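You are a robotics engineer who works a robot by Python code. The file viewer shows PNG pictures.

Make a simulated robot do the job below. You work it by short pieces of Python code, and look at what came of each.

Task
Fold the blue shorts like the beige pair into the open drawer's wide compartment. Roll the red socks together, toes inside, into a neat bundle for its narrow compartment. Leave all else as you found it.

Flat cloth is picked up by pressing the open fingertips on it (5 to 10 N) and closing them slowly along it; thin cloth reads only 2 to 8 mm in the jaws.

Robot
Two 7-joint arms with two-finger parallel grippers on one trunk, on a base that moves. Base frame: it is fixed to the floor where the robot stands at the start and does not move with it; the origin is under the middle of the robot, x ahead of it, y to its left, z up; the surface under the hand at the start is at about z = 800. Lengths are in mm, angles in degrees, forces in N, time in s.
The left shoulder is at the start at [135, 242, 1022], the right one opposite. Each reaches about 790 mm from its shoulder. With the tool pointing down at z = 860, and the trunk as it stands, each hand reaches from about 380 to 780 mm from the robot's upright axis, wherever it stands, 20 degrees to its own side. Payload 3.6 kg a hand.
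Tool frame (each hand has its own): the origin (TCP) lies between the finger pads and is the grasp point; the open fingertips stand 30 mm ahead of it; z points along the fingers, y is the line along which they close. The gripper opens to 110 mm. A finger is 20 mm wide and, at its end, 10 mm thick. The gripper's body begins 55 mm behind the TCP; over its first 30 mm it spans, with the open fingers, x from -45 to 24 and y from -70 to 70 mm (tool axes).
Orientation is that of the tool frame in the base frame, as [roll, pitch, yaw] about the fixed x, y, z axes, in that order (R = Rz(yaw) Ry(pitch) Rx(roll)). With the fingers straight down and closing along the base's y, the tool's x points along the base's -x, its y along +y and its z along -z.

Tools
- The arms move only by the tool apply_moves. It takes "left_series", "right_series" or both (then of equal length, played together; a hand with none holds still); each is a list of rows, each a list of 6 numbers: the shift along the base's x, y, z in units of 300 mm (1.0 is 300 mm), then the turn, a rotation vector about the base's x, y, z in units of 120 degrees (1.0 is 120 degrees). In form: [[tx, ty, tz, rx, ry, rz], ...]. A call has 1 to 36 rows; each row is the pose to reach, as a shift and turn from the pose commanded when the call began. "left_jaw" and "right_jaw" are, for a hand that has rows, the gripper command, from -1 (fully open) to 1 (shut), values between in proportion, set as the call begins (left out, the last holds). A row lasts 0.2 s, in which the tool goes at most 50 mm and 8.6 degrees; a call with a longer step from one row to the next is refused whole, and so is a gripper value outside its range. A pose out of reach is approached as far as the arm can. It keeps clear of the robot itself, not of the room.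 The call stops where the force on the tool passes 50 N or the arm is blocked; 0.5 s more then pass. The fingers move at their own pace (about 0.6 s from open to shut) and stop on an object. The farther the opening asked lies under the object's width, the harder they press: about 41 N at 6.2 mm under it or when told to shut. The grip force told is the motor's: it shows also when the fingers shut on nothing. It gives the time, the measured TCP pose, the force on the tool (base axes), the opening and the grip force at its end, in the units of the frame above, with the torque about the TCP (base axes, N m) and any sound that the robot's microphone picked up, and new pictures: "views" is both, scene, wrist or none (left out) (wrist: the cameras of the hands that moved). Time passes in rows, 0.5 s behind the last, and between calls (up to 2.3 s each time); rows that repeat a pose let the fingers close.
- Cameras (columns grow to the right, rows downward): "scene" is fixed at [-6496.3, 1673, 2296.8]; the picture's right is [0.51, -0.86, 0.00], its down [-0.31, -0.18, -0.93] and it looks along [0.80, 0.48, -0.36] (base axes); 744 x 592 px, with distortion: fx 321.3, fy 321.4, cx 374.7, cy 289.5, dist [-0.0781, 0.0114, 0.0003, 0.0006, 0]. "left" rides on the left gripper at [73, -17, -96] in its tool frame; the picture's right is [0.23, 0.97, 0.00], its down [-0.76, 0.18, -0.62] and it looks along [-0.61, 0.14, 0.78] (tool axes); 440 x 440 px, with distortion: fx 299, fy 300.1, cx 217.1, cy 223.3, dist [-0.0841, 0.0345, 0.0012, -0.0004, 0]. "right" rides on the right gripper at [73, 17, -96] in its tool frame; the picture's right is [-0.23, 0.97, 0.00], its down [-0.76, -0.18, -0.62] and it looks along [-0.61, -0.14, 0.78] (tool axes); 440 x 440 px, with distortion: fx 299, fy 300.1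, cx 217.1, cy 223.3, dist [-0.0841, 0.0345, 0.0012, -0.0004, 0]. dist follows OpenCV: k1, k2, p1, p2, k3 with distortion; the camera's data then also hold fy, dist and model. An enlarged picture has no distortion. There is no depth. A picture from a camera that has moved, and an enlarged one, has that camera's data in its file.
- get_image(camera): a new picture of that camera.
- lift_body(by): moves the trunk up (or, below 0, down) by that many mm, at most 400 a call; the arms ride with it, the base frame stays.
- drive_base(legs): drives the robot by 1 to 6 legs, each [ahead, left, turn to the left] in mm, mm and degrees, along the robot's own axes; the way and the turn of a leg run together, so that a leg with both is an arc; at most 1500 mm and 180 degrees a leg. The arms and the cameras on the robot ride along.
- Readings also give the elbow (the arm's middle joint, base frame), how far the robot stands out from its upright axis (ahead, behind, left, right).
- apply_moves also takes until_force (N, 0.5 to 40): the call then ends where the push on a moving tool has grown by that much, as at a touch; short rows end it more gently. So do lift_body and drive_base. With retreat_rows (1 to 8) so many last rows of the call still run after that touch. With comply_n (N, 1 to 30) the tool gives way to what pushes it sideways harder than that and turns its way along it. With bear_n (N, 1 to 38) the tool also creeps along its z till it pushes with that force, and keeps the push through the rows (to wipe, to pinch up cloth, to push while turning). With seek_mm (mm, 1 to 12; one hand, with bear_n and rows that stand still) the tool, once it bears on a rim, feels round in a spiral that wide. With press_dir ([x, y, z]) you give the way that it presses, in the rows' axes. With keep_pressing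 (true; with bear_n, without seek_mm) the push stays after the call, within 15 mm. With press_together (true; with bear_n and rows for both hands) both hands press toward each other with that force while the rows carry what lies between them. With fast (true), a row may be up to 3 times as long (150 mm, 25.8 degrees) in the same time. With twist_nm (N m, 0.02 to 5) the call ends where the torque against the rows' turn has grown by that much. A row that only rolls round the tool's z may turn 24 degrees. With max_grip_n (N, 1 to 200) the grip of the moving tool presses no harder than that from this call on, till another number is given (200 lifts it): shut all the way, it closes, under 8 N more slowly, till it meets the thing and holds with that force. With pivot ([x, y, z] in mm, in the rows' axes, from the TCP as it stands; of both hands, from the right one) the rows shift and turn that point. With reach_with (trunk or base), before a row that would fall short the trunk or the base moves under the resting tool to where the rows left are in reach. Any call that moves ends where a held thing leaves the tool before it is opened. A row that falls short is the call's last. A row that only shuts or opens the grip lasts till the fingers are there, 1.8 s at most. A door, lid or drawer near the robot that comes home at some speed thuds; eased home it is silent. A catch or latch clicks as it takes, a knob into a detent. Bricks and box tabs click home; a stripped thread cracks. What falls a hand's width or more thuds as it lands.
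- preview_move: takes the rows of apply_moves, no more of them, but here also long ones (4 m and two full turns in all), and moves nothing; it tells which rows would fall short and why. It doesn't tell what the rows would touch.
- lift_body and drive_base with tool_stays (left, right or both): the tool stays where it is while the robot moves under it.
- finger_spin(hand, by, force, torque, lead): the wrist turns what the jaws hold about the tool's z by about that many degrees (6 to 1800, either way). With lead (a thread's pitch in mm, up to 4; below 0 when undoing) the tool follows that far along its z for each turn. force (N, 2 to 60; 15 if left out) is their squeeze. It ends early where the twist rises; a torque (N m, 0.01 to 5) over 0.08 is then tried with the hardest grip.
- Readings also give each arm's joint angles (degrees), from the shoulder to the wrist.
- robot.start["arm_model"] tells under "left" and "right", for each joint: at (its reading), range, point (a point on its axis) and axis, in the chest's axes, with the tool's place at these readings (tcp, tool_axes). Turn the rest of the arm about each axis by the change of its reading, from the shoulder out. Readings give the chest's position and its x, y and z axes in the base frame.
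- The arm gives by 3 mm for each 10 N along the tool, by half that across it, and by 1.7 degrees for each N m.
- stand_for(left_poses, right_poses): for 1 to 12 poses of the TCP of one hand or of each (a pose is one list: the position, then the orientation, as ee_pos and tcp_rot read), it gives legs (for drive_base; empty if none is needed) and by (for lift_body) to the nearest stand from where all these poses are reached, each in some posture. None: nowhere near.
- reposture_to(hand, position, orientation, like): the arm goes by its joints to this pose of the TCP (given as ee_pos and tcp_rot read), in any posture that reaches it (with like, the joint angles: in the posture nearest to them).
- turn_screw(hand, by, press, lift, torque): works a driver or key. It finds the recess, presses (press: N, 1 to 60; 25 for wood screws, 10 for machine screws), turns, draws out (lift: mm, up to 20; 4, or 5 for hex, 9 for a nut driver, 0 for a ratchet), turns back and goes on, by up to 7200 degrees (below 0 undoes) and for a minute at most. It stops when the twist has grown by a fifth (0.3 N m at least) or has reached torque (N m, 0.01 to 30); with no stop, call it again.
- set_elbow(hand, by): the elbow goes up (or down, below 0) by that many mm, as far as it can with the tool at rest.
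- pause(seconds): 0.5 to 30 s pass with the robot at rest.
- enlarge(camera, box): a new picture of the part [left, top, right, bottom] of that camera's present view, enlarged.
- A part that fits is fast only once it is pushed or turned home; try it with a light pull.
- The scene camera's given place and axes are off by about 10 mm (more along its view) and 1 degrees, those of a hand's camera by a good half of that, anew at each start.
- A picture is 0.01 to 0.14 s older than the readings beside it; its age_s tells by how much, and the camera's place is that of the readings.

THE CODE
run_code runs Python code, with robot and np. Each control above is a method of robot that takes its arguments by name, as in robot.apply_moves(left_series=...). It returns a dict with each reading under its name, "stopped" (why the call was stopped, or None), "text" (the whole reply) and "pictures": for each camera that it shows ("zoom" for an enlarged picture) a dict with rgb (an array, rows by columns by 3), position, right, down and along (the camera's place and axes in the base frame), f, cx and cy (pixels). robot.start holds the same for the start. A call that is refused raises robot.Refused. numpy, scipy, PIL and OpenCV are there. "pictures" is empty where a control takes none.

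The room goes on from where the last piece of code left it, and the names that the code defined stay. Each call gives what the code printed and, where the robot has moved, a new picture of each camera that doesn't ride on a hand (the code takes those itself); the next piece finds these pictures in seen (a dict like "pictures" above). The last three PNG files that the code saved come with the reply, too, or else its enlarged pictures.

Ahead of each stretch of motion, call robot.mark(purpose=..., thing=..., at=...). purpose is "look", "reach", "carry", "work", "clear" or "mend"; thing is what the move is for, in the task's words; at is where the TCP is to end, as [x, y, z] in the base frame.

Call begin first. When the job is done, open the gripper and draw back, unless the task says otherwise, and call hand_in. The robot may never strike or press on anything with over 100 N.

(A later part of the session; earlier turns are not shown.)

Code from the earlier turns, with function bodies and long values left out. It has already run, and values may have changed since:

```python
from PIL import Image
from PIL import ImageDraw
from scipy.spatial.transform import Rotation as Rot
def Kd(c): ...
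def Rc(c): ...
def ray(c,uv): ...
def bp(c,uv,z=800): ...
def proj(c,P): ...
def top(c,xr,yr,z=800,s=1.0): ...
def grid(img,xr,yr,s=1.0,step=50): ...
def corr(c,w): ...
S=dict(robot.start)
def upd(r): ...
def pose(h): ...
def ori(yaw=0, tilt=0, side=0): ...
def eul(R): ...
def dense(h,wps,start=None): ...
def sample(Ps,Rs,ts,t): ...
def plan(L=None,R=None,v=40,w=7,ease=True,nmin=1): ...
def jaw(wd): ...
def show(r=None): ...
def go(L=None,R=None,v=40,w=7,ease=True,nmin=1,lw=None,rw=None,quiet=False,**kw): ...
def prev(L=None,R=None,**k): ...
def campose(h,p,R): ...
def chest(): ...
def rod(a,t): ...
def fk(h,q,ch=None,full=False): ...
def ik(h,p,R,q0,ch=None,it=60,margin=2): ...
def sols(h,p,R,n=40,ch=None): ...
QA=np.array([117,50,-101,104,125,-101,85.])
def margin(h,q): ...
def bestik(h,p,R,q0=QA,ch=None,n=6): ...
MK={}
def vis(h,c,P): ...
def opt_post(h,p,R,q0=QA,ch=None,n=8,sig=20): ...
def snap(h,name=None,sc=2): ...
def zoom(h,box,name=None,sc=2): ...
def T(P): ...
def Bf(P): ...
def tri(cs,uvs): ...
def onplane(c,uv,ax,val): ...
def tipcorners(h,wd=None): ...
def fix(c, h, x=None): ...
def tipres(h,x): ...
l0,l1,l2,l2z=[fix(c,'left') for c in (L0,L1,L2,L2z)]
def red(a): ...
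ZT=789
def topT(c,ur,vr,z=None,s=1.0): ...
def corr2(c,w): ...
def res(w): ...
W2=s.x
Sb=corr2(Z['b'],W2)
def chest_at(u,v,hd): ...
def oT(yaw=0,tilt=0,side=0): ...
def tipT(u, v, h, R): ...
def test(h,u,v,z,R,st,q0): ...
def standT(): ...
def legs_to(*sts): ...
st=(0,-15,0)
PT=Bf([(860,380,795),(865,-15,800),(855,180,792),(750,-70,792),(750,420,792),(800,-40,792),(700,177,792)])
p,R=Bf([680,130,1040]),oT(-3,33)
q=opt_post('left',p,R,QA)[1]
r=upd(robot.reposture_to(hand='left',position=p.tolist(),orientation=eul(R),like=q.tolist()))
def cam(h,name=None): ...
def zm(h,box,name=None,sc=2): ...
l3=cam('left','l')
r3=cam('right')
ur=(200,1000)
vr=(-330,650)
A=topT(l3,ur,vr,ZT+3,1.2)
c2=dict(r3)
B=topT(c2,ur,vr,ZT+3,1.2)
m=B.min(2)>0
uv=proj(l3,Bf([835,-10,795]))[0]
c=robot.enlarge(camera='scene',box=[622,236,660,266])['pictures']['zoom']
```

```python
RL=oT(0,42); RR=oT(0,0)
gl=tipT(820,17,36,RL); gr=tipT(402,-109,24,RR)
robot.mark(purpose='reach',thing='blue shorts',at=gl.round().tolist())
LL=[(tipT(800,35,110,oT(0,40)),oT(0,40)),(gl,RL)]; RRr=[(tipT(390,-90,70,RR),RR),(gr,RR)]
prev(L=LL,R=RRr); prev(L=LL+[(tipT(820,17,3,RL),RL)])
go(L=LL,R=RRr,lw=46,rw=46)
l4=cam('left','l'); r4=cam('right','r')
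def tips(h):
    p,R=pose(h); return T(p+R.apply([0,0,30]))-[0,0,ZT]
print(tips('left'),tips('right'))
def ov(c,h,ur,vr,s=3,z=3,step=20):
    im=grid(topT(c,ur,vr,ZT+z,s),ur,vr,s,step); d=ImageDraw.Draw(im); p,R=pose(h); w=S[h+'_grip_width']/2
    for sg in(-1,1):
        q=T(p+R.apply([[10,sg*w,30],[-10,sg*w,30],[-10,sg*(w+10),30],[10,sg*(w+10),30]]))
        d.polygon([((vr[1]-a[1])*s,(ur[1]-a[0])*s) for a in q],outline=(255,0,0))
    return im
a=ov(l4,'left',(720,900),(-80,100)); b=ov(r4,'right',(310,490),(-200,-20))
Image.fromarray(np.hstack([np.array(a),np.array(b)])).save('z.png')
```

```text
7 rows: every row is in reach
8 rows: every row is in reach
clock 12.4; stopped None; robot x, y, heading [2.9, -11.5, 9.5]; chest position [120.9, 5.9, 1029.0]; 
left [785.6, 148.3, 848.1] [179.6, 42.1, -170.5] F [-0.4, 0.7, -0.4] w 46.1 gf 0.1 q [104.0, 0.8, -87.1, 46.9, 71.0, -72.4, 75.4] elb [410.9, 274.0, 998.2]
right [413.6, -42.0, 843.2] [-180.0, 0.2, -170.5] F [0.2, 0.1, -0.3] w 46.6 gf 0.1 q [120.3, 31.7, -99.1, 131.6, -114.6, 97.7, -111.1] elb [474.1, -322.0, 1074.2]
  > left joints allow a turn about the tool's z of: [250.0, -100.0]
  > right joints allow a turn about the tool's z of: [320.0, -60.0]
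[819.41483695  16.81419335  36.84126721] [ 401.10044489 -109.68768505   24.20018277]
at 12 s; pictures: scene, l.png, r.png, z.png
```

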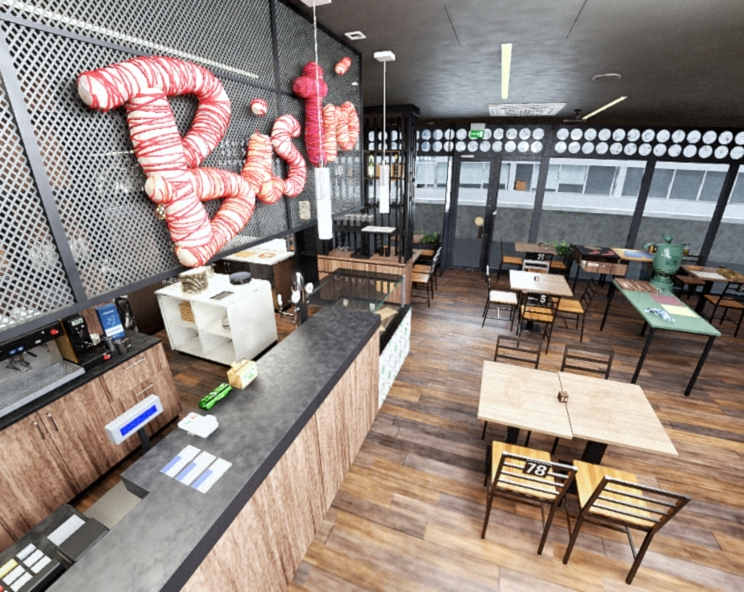

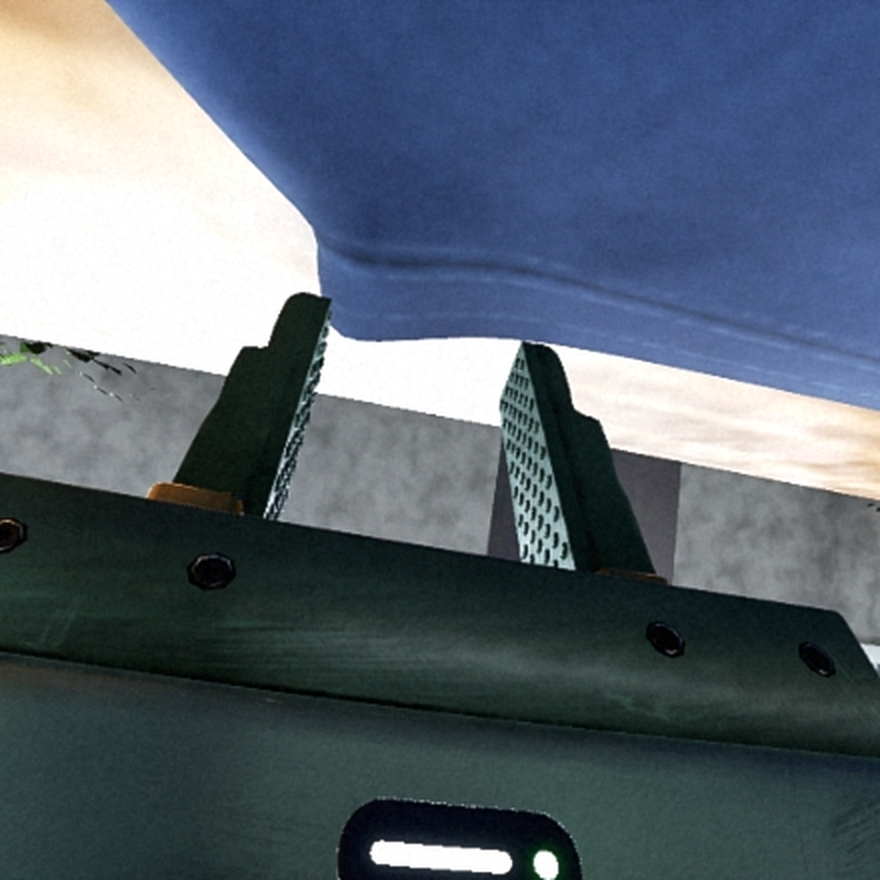

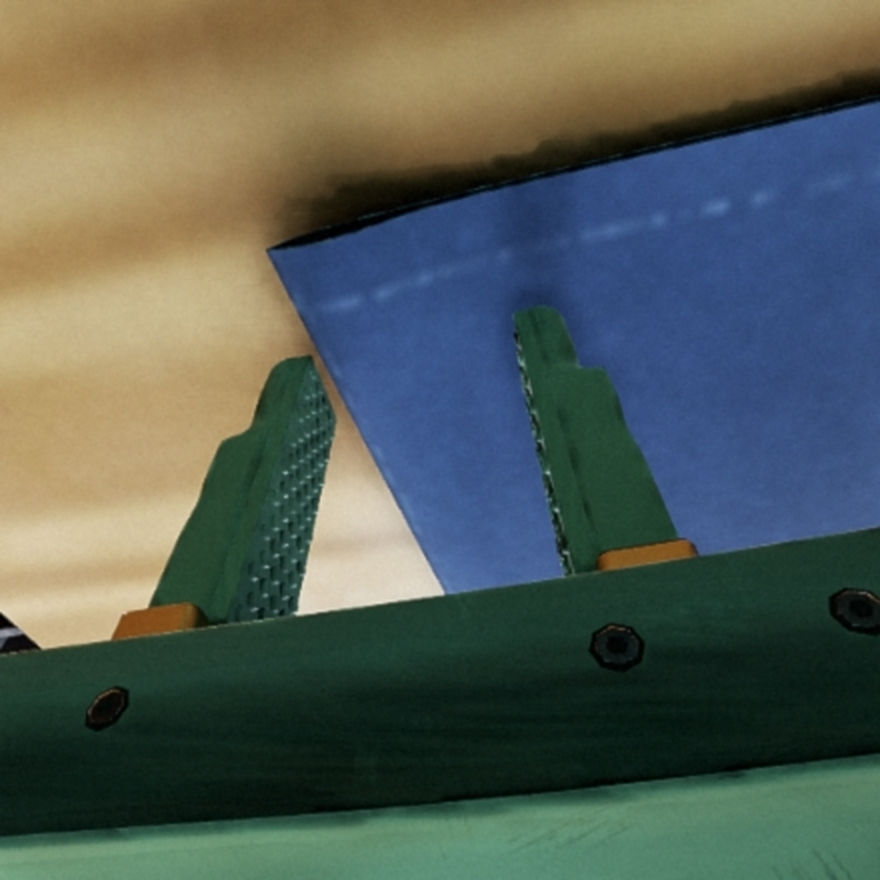

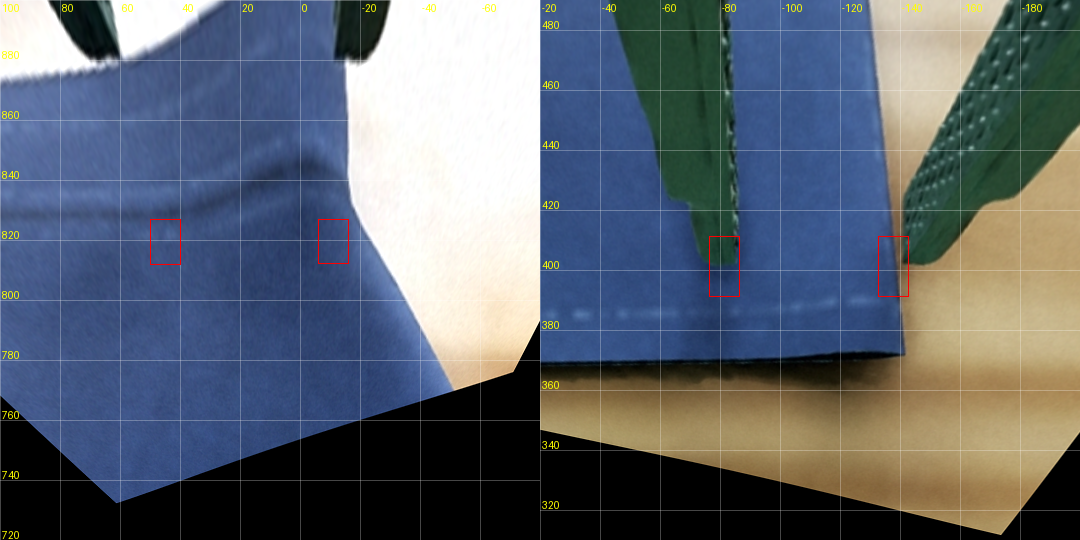

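```python
robot.mark(purpose='reach',thing='blue shorts',at=tipT(820,15,8,RL).round().tolist())
go(L=[(tipT(820,15,2,RL),RL)],R=[(tipT(402,-107,-4,RR),RR)],v=8,ease=False,until_force=3)
print(tips('left'),tips('right'))
def still(hands,n,**kw):
    a={h+'_series':[[0]*6]*n for h in hands}
    for k,h in (('lw','left'),('rw','right')):
        if k in kw: a[h+'_jaw']=jaw(kw.pop(k))
    r=upd(robot.apply_moves(**a,**kw)); show(r); print(tips('left').round(1),tips('right').round(1)); return r
still(['left','right'],5,bear_n=7,press_dir=[0,0,-1])
l5=cam('left','l'); r5=cam('right','r')
```

```text
clock 13.8; stopped stopped in row 4 (right hand): the force on the tool changed by as much as was asked; the commanded pose now lies on the row's line, as far along as the tool got; robot x, y, heading [2.9, -11.5, 9.5]; chest position [121.5, 5.6, 1028.0]; 
left [785.6, 147.9, 833.0] [179.6, 42.1, -170.5] F [0.2, 0.9, 0.1] w 46.1 gf 0.0 q [103.7, 0.5, -89.9, 46.1, 71.1, -69.9, 75.9] elb [410.9, 272.1, 994.0]
right [414.5, -40.3, 831.2] [179.8, 0.1, -170.5] F [-0.3, -0.3, 1.2] w 45.4 gf 0.0 q [119.0, 31.4, -100.1, 131.4, -116.1, 96.6, -110.4] elb [476.2, -319.9, 1066.0]
  > left joints allow a turn about the tool's z of: [250.0, -100.0]
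  > right joints allow a turn about the tool's z of: [320.0, -60.0]
  > stopped in row 4 (right hand): the force on the tool changed by as much as was asked; the commanded pose now lies on the row's line, as far along as the tool got
[819.34881791  16.41967911  21.74126721] [ 402.21632285 -108.05482283   12.20022846]
clock 15.0; stopped None; robot x, y, heading [2.9, -11.5, 9.5]; chest position [120.7, 5.7, 1028.4]; 
left [785.8, 147.6, 831.0] [179.7, 42.5, -170.5] F [-0.6, 1.5, 7.1] w 46.1 gf 0.0 q [103.4, 0.4, -89.9, 46.0, 70.4, -69.4, 76.0] elb [411.1, 272.1, 991.9]
right [414.4, -40.4, 830.8] [179.6, 0.2, -170.5] F [0.4, -0.3, 6.4] w 45.4 gf 0.0 q [118.8, 31.5, -100.2, 131.4, -116.2, 96.4, -110.4] elb [475.9, -320.9, 1066.1]
  > left joints allow a turn about the tool's z of: [250.0, -100.0]
  > right joints allow a turn about the tool's z of: [320.0, -60.0]
[819.7  16.   19.9] [ 402.2 -108.    11.8]
at 15 s; pictures: scene, l.png, r.png
```

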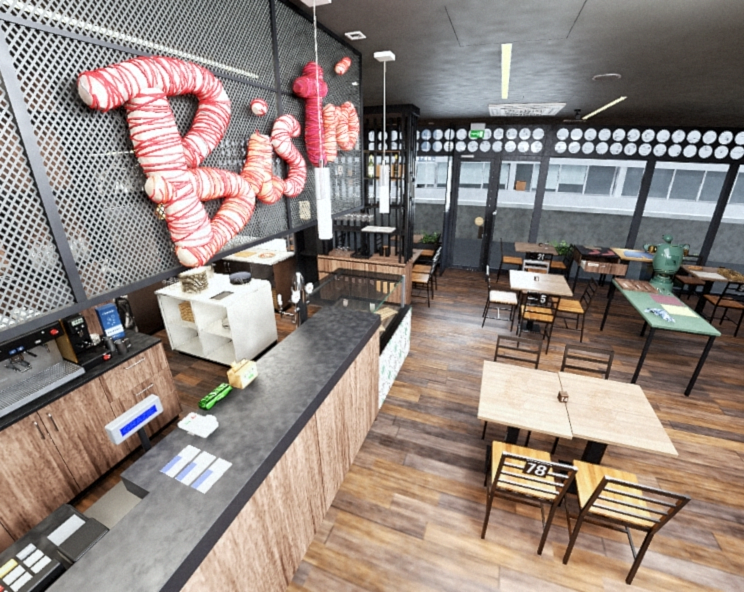

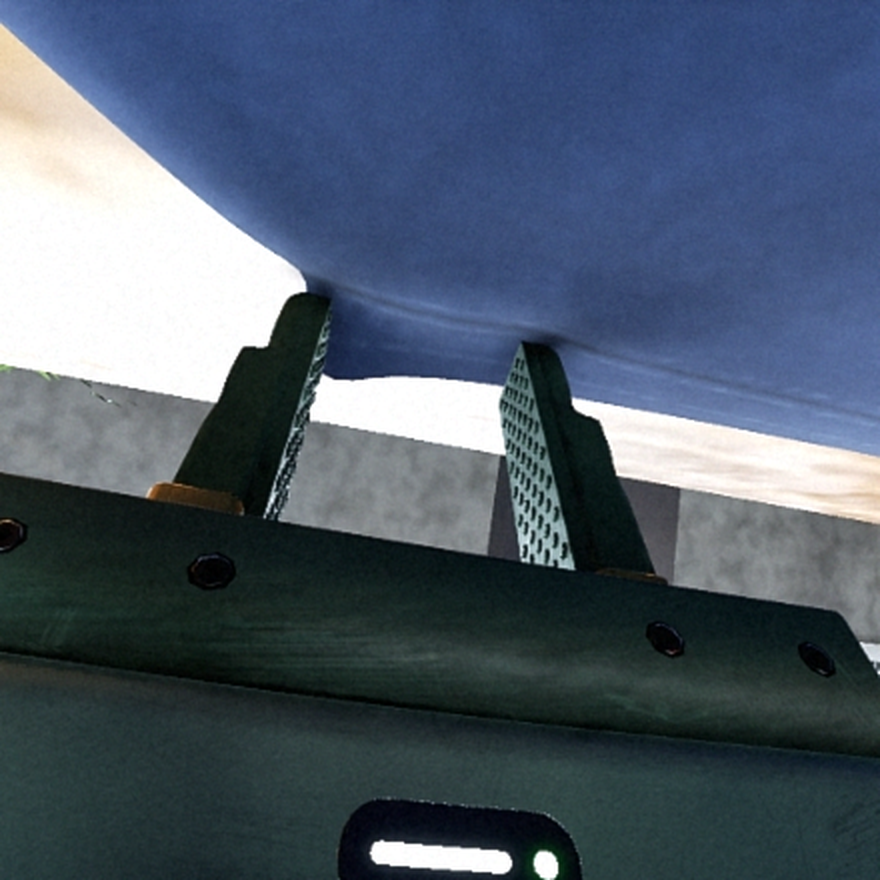

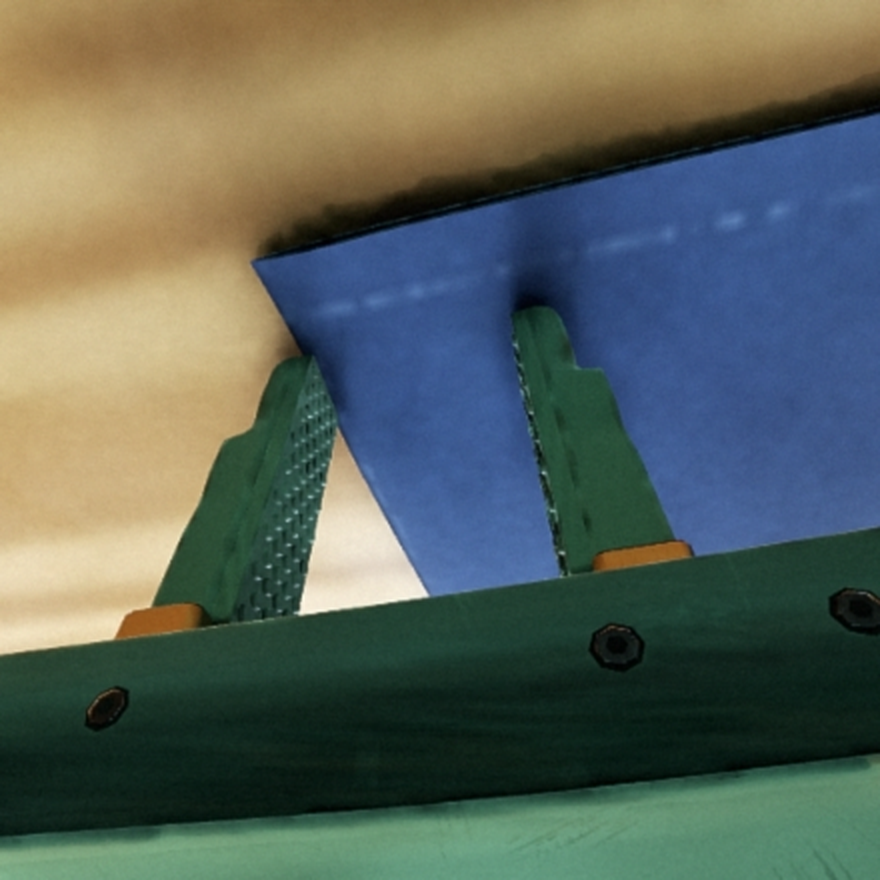

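```python
robot.mark(purpose='work',thing='blue shorts',at=S['left_ee_pos'])
still(['left','right'],7,lw=0,rw=0,bear_n=7,press_dir=[0,0,-1],max_grip_n=35)
l6=cam('left','l'); r6=cam('right','r')
def scene(box,name='s',sc=1.5):
    c=robot.enlarge(camera='scene',box=box)['pictures']['zoom']; im=Image.fromarray(c['rgb']); im.resize((int(im.width*sc),int(im.height*sc)),Image.LANCZOS).save(name+'.png'); return corr2(c,W2)
s6=scene([618,232,666,270])
```

```text
clock 17.9; stopped None; robot x, y, heading [3.0, -11.5, 9.5]; chest position [120.8, 5.8, 1028.3]; 
left [785.4, 147.5, 831.4] [179.8, 42.3, -170.5] F [-0.5, 0.7, 5.6] w 5.0 gf 41.0 q [103.3, 0.5, -89.6, 46.2, 70.6, -69.6, 75.8] elb [411.1, 272.1, 991.9]
right [414.9, -39.7, 830.9] [179.8, 0.0, -170.6] F [1.6, 0.7, 8.9] w 4.8 gf 37.5 q [118.9, 31.3, -100.2, 131.0, -116.0, 96.5, -110.5] elb [476.1, -320.0, 1066.0]
  > left joints allow a turn about the tool's z of: [250.0, -100.0]
  > right joints allow a turn about the tool's z of: [320.0, -60.0]
[819.2  16.   20.2] [ 402.7 -107.5   11.9]
at 18 s; pictures: scene, l.png, r.png, s.png
```

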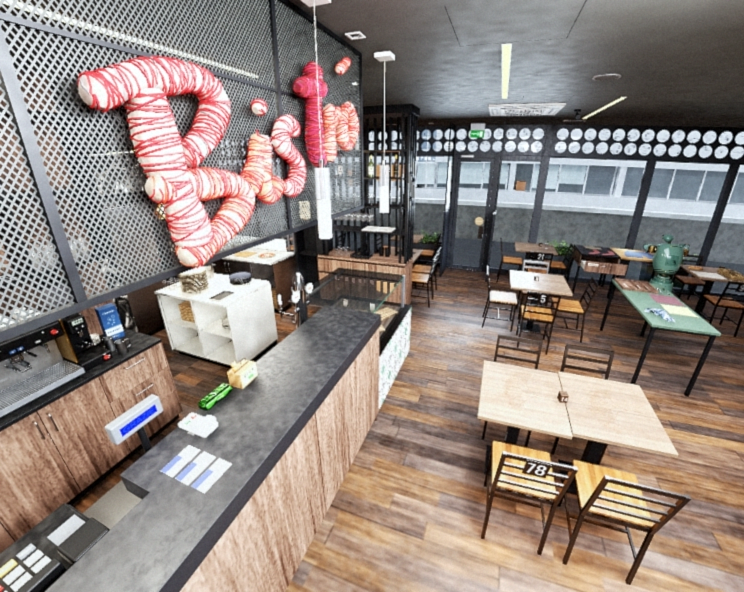

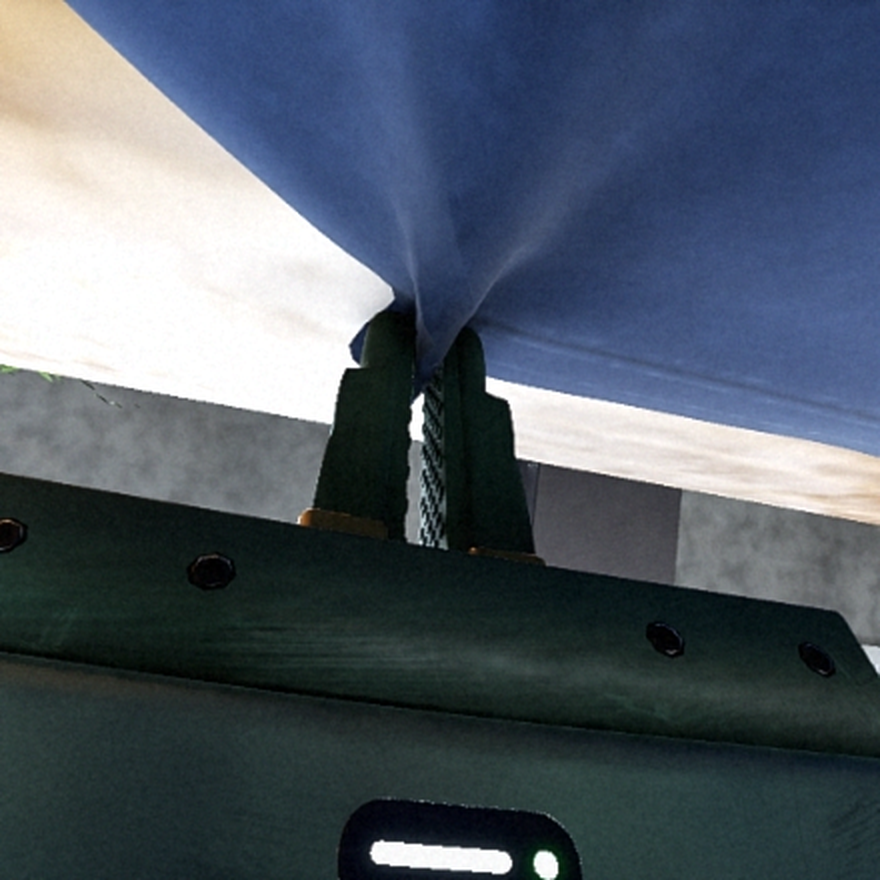

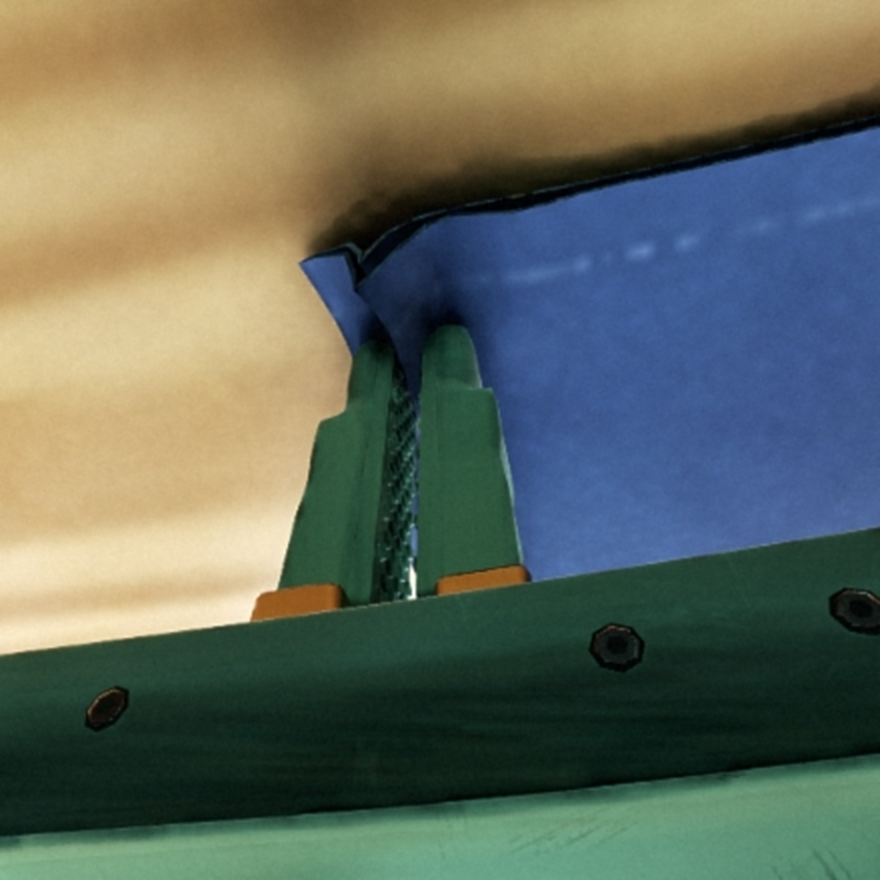

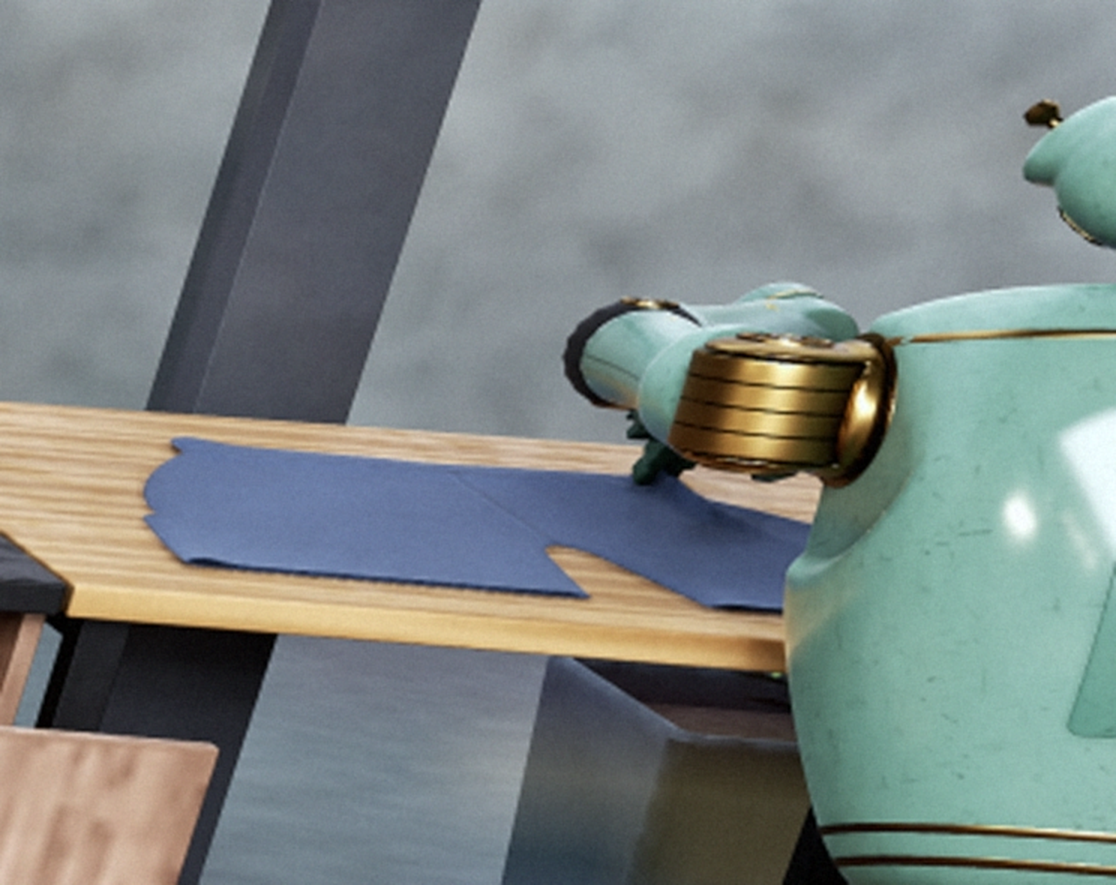

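```python
ur=(250,980); vr=(0,620)
a=topT(Sb,ur,vr,792); b=topT(s6,ur,vr,792)
def blue(a): a=a.astype(int); return (a[...,2]-a[...,0]>25)
ma,mb=blue(a),blue(b)
for u in (400,450,500,600,700,800,840):
    i=ur[1]-u; 
    def edges(m): return (vr[1]-np.nonzero(np.diff(m[i].astype(int)))[0]).tolist()
    print(u,edges(ma),edges(mb))
ZT=797
l0h=T(bp(l0,np.array([[62,15],[685,58]])/2,801)); print('left hem',l0h.round())
print('waist',T(bp(l3,np.array([[211,130],[812,250],[553,126],[590,10],[190,66],[862,205]])/2,803)).round())
print('right hem',T(bp(r4,np.array([[268,249]])/2,804)).round(), T(bp(r6,np.array([[301,262]])/2,801)).round())
grid(np.hstack([a,b]),ur,vr).save('z.png')
```

```text
400 [489, 209, 139, 65, 18] [484, 201, 121, 64, 19]
450 [489, 205, 145, 46] [482, 195, 129, 46]
500 [485, 202, 151, 27, 18, 12] [476, 190, 137, 28, 22, 16]
600 [464] [453]
700 [438] [423]
800 [392] [374]
840 [383] [365, 23, 3]
left hem [[365. 215. 801.]
 [362. 495. 801.]]
waist [[858. -12. 803.]
 [847. 382. 803.]
 [803. 187. 803.]
 [737. 183. 803.]
 [815. -15. 803.]
 [803. 381. 803.]]
right hem [[ 368. -136.  804.]] [[ 371. -125.  801.]]
at 18 s; pictures: z.png
```

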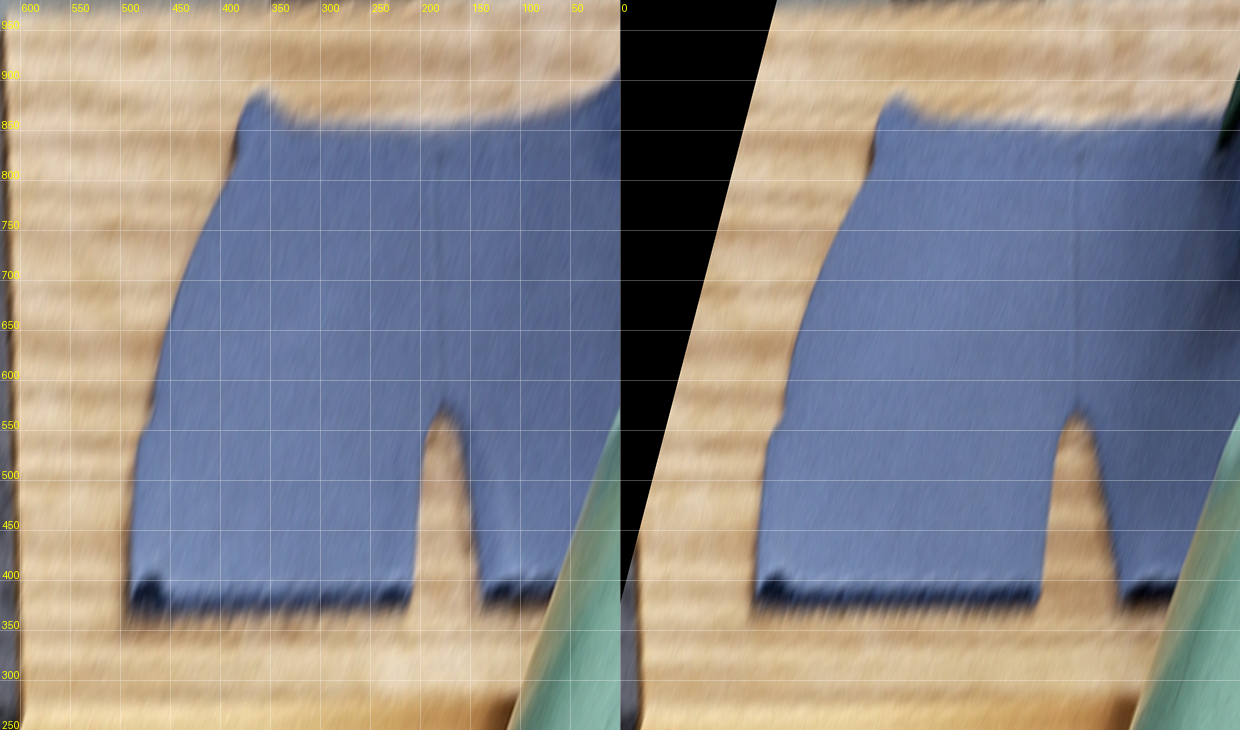

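```python
def oU(t,s,yaw=0): return Rot.from_rotvec(np.radians(s)*Bf([1.,0,0]))*oT(yaw,t)
def W_(u,v,h,R): return (tipT(u,v,h,R),R)
LL=[W_(818,32,50,oU(42,-7)),W_(816,75,105,oU(42,-22))]
RRr=[W_(403,-85,75,RR),W_(404,-5,170,RR)]
prev(L=LL,R=RRr,v=30)
print(test('left',816,250,105,oU(42,-22),(0,285,0),S['left_joint angles']), test('right',402,425,15,oU(0,-8),(0,285,0),S['right_joint angles']))
robot.mark(purpose='work',thing='blue shorts',at=LL[-1][0].round().tolist())
go(L=LL,R=RRr,v=28)
l7=cam('left','l'); r7=cam('right','r'); s7=scene([618,232,666,270])
```

```text
7 rows: every row is in reach
(23, [113.0, 0.0, -91.0, 46.0, 87.0, -59.0, 78.0], [449.0, 498.0, 1044.0]) (5, [121.0, -18.0, -98.0, 83.0, -109.0, 106.0, -114.0], [420.0, 168.0, 1078.0])
clock 20.6; stopped None; robot x, y, heading [2.9, -11.5, 9.5]; chest position [121.7, 6.2, 1028.1]; 
left [772.0, 214.2, 918.9] [-151.6, 38.2, -151.9] F [-0.9, 0.5, -0.4] w 5.0 gf 41.4 q [105.2, 20.6, -76.9, 64.6, 81.9, -65.8, 73.8] elb [384.1, 378.9, 1009.2]
right [398.8, 61.9, 994.1] [-179.9, -0.2, -170.2] F [0.8, 0.7, -0.8] w 4.8 gf 36.8 q [136.1, 12.1, -85.6, 108.2, -97.4, 110.8, -119.0] elb [456.9, -220.9, 1166.1]
  > left joints allow a turn about the tool's z of: [240.0, -100.0]
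  > right joints allow a turn about the tool's z of: [310.0, -50.0]
at 21 s; pictures: scene, l.png, r.png, s.png
```

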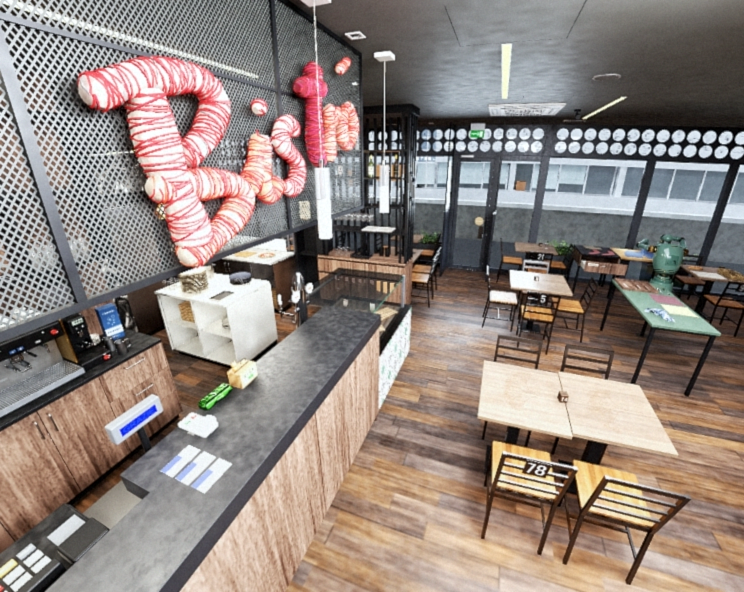

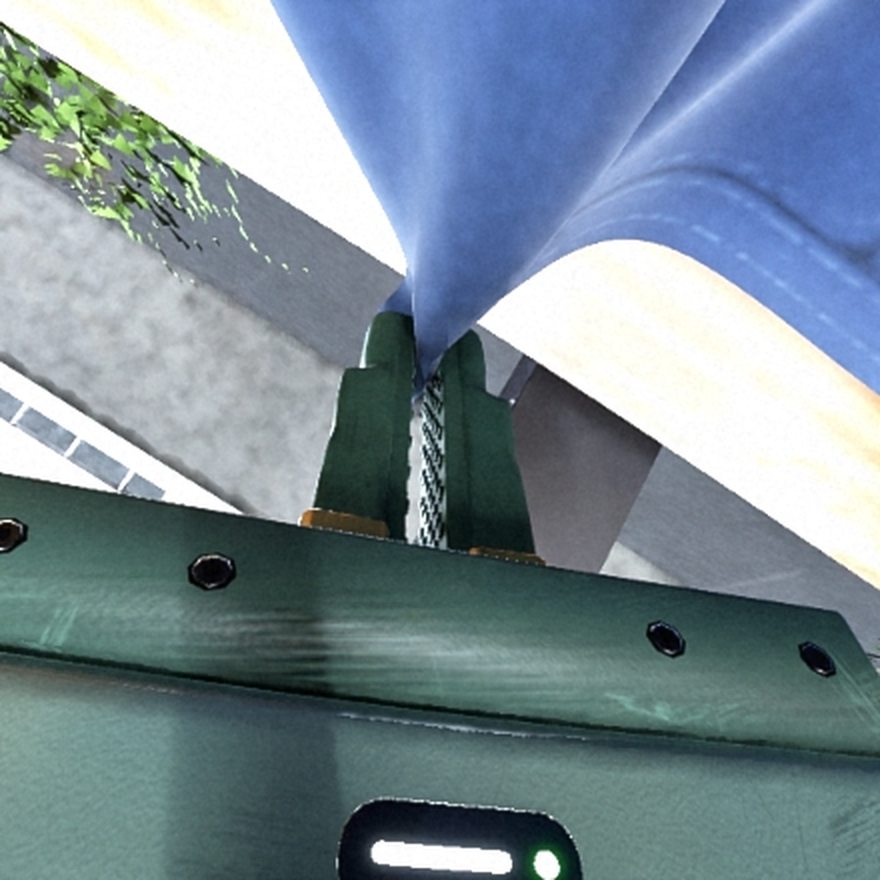

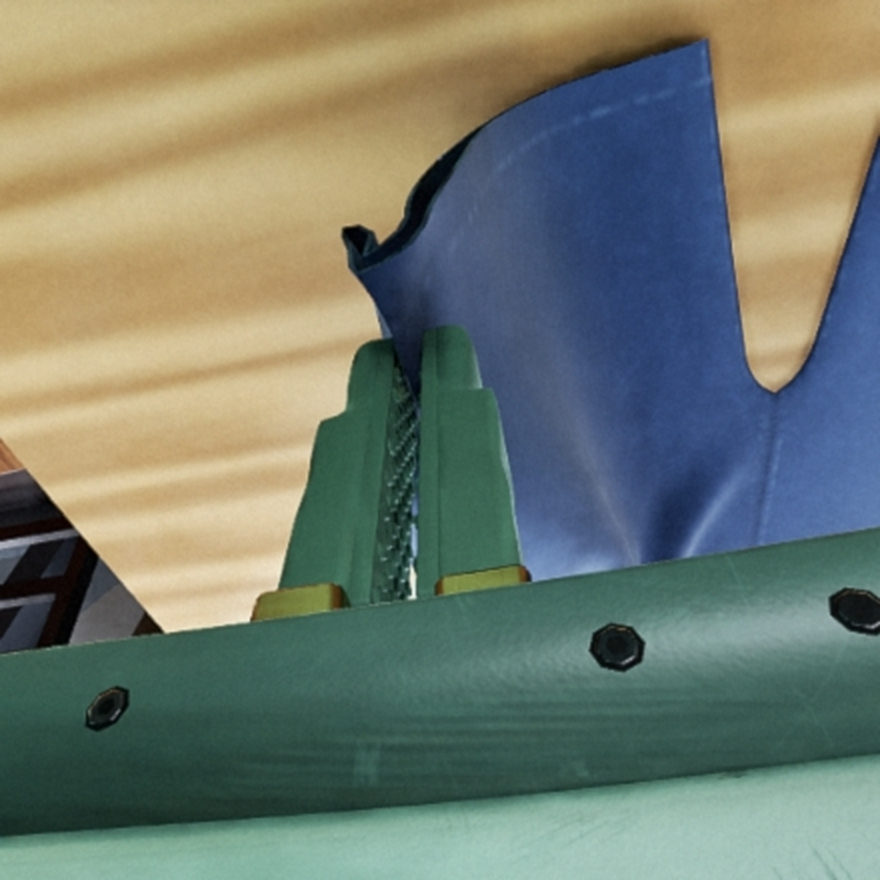

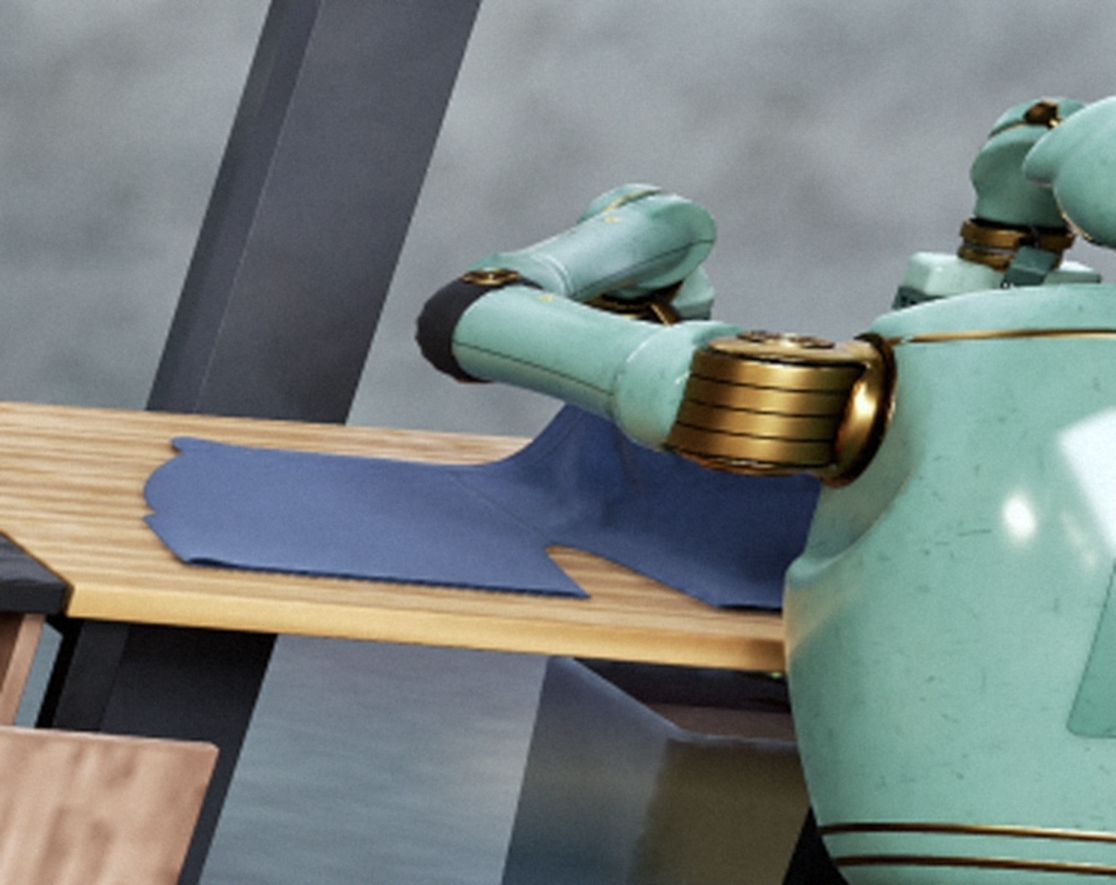

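```python
robot.mark(purpose='work',thing='blue shorts',at=tipT(816,245,105,oU(42,-22)).round().tolist())
r=upd(robot.drive_base(legs=legs_to((1,158,0)))); show(r); print(standT(),tips('left'),tips('right'))
l8=cam('left','l'); r8=cam('right','r'); s8=scene([612,232,660,270])
```

```text
clock 23.0; stopped None; robot x, y, heading [-20.8, 155.6, 9.3]; chest position [93.9, 173.1, 1028.2]; 
left [744.0, 382.3, 918.7] [-151.6, 38.1, -151.8] F [-0.9, 0.6, -0.3] w 5.0 gf 41.0 q [105.2, 20.5, -76.9, 64.6, 81.9, -65.7, 73.7] elb [355.9, 545.9, 1009.0]
right [370.9, 229.0, 994.3] [-179.7, -0.1, -170.1] F [1.2, 1.1, -0.6] w 4.8 gf 36.8 q [136.3, 12.1, -85.7, 108.3, -97.4, 111.0, -118.9] elb [429.0, -53.0, 1166.8]
[  5.16666696 156.8990298   -0.2       ] [816.89258026 245.96670138 100.93321193] [403.5579701  164.48580512 167.30045692]
at 24 s; pictures: scene, l.png, r.png, s.png
```

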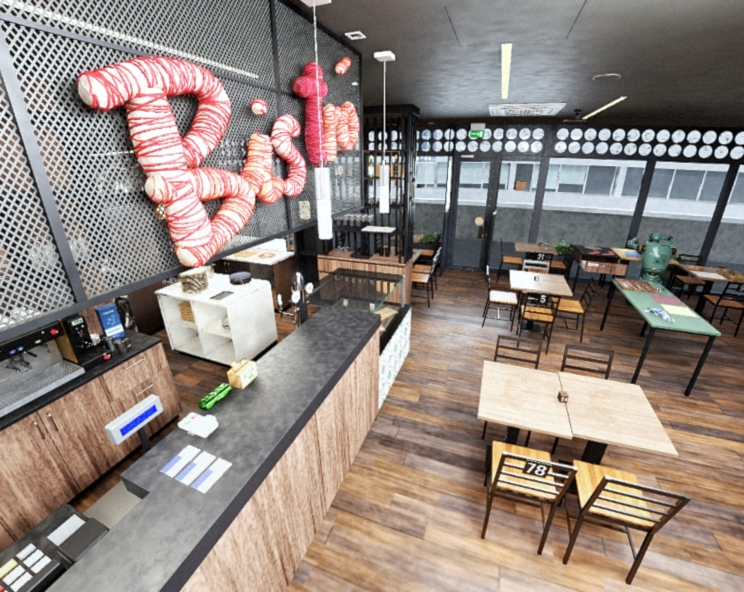

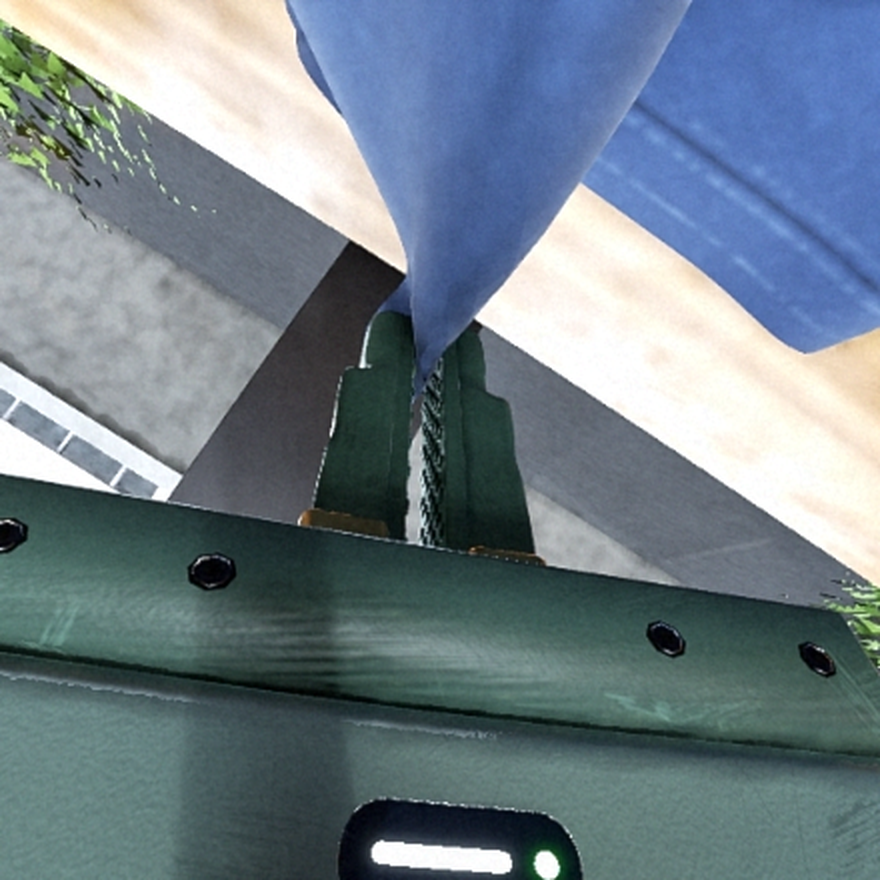

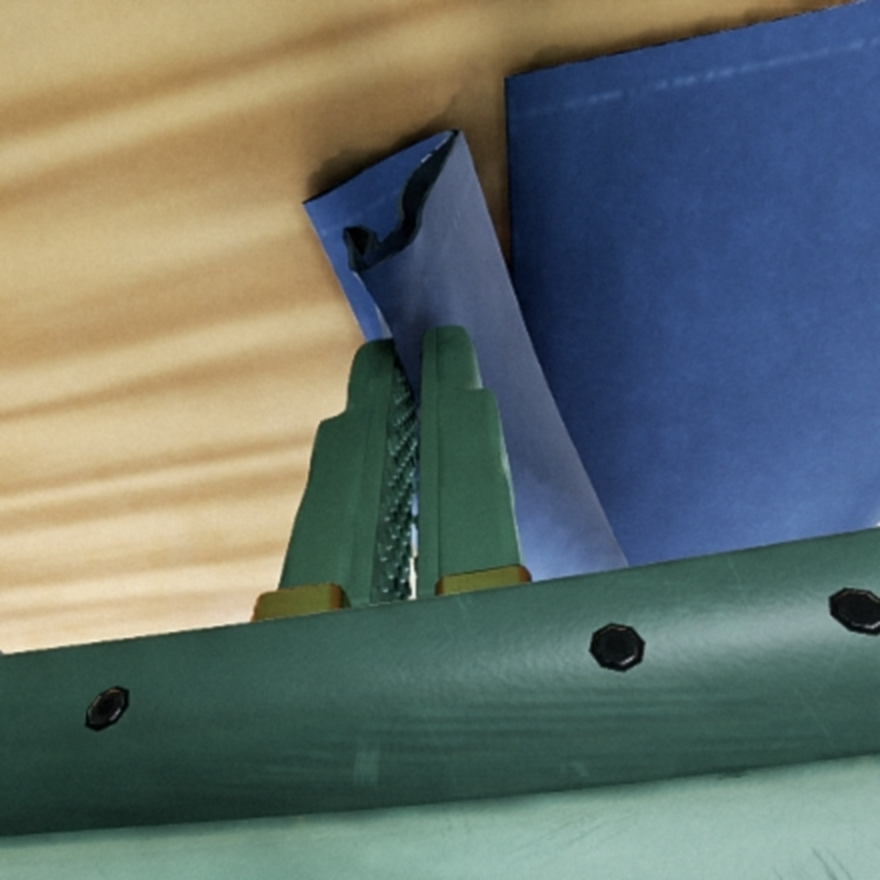

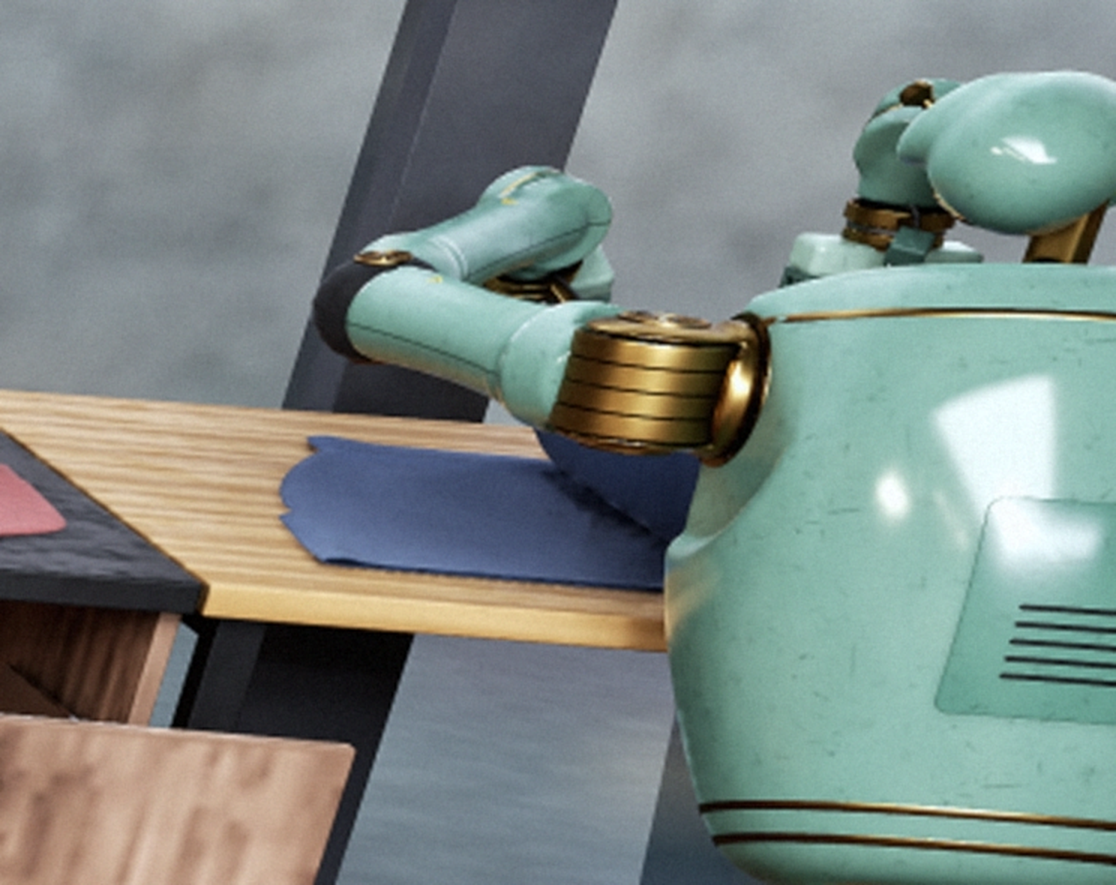

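```python
robot.mark(purpose='work',thing='blue shorts',at=tipT(403,292,167,RR).round().tolist())
r=upd(robot.drive_base(legs=legs_to((5,286,0)),tool_stays='left')); show(r); print(standT(),tips('left'),tips('right'))
l9=cam('left','l'); r9=cam('right','r'); s9=scene([606,232,654,270])
```

```text
clock 27.3; stopped None; robot x, y, heading [-42.8, 283.8, 9.5]; chest position [71.6, 299.7, 1028.1]; 
left [744.1, 379.9, 918.8] [-151.6, 38.2, -151.7] F [-0.7, 0.7, -0.5] w 5.0 gf 41.1 q [106.8, -1.5, -77.0, 45.5, 76.6, -65.4, 77.5] elb [362.0, 557.1, 1017.1]
right [348.6, 356.0, 994.4] [-179.7, -0.1, -170.0] F [1.0, 0.3, -0.6] w 4.8 gf 36.8 q [136.3, 12.1, -85.7, 108.3, -97.4, 111.0, -118.9] elb [407.0, 74.1, 1167.2]
[  4.6274868  286.97189125   0.        ] [816.64382907 243.62970006 101.06166316] [402.525122   293.4245489  167.40045692]
at 28 s; pictures: scene, l.png, r.png, s.png
```

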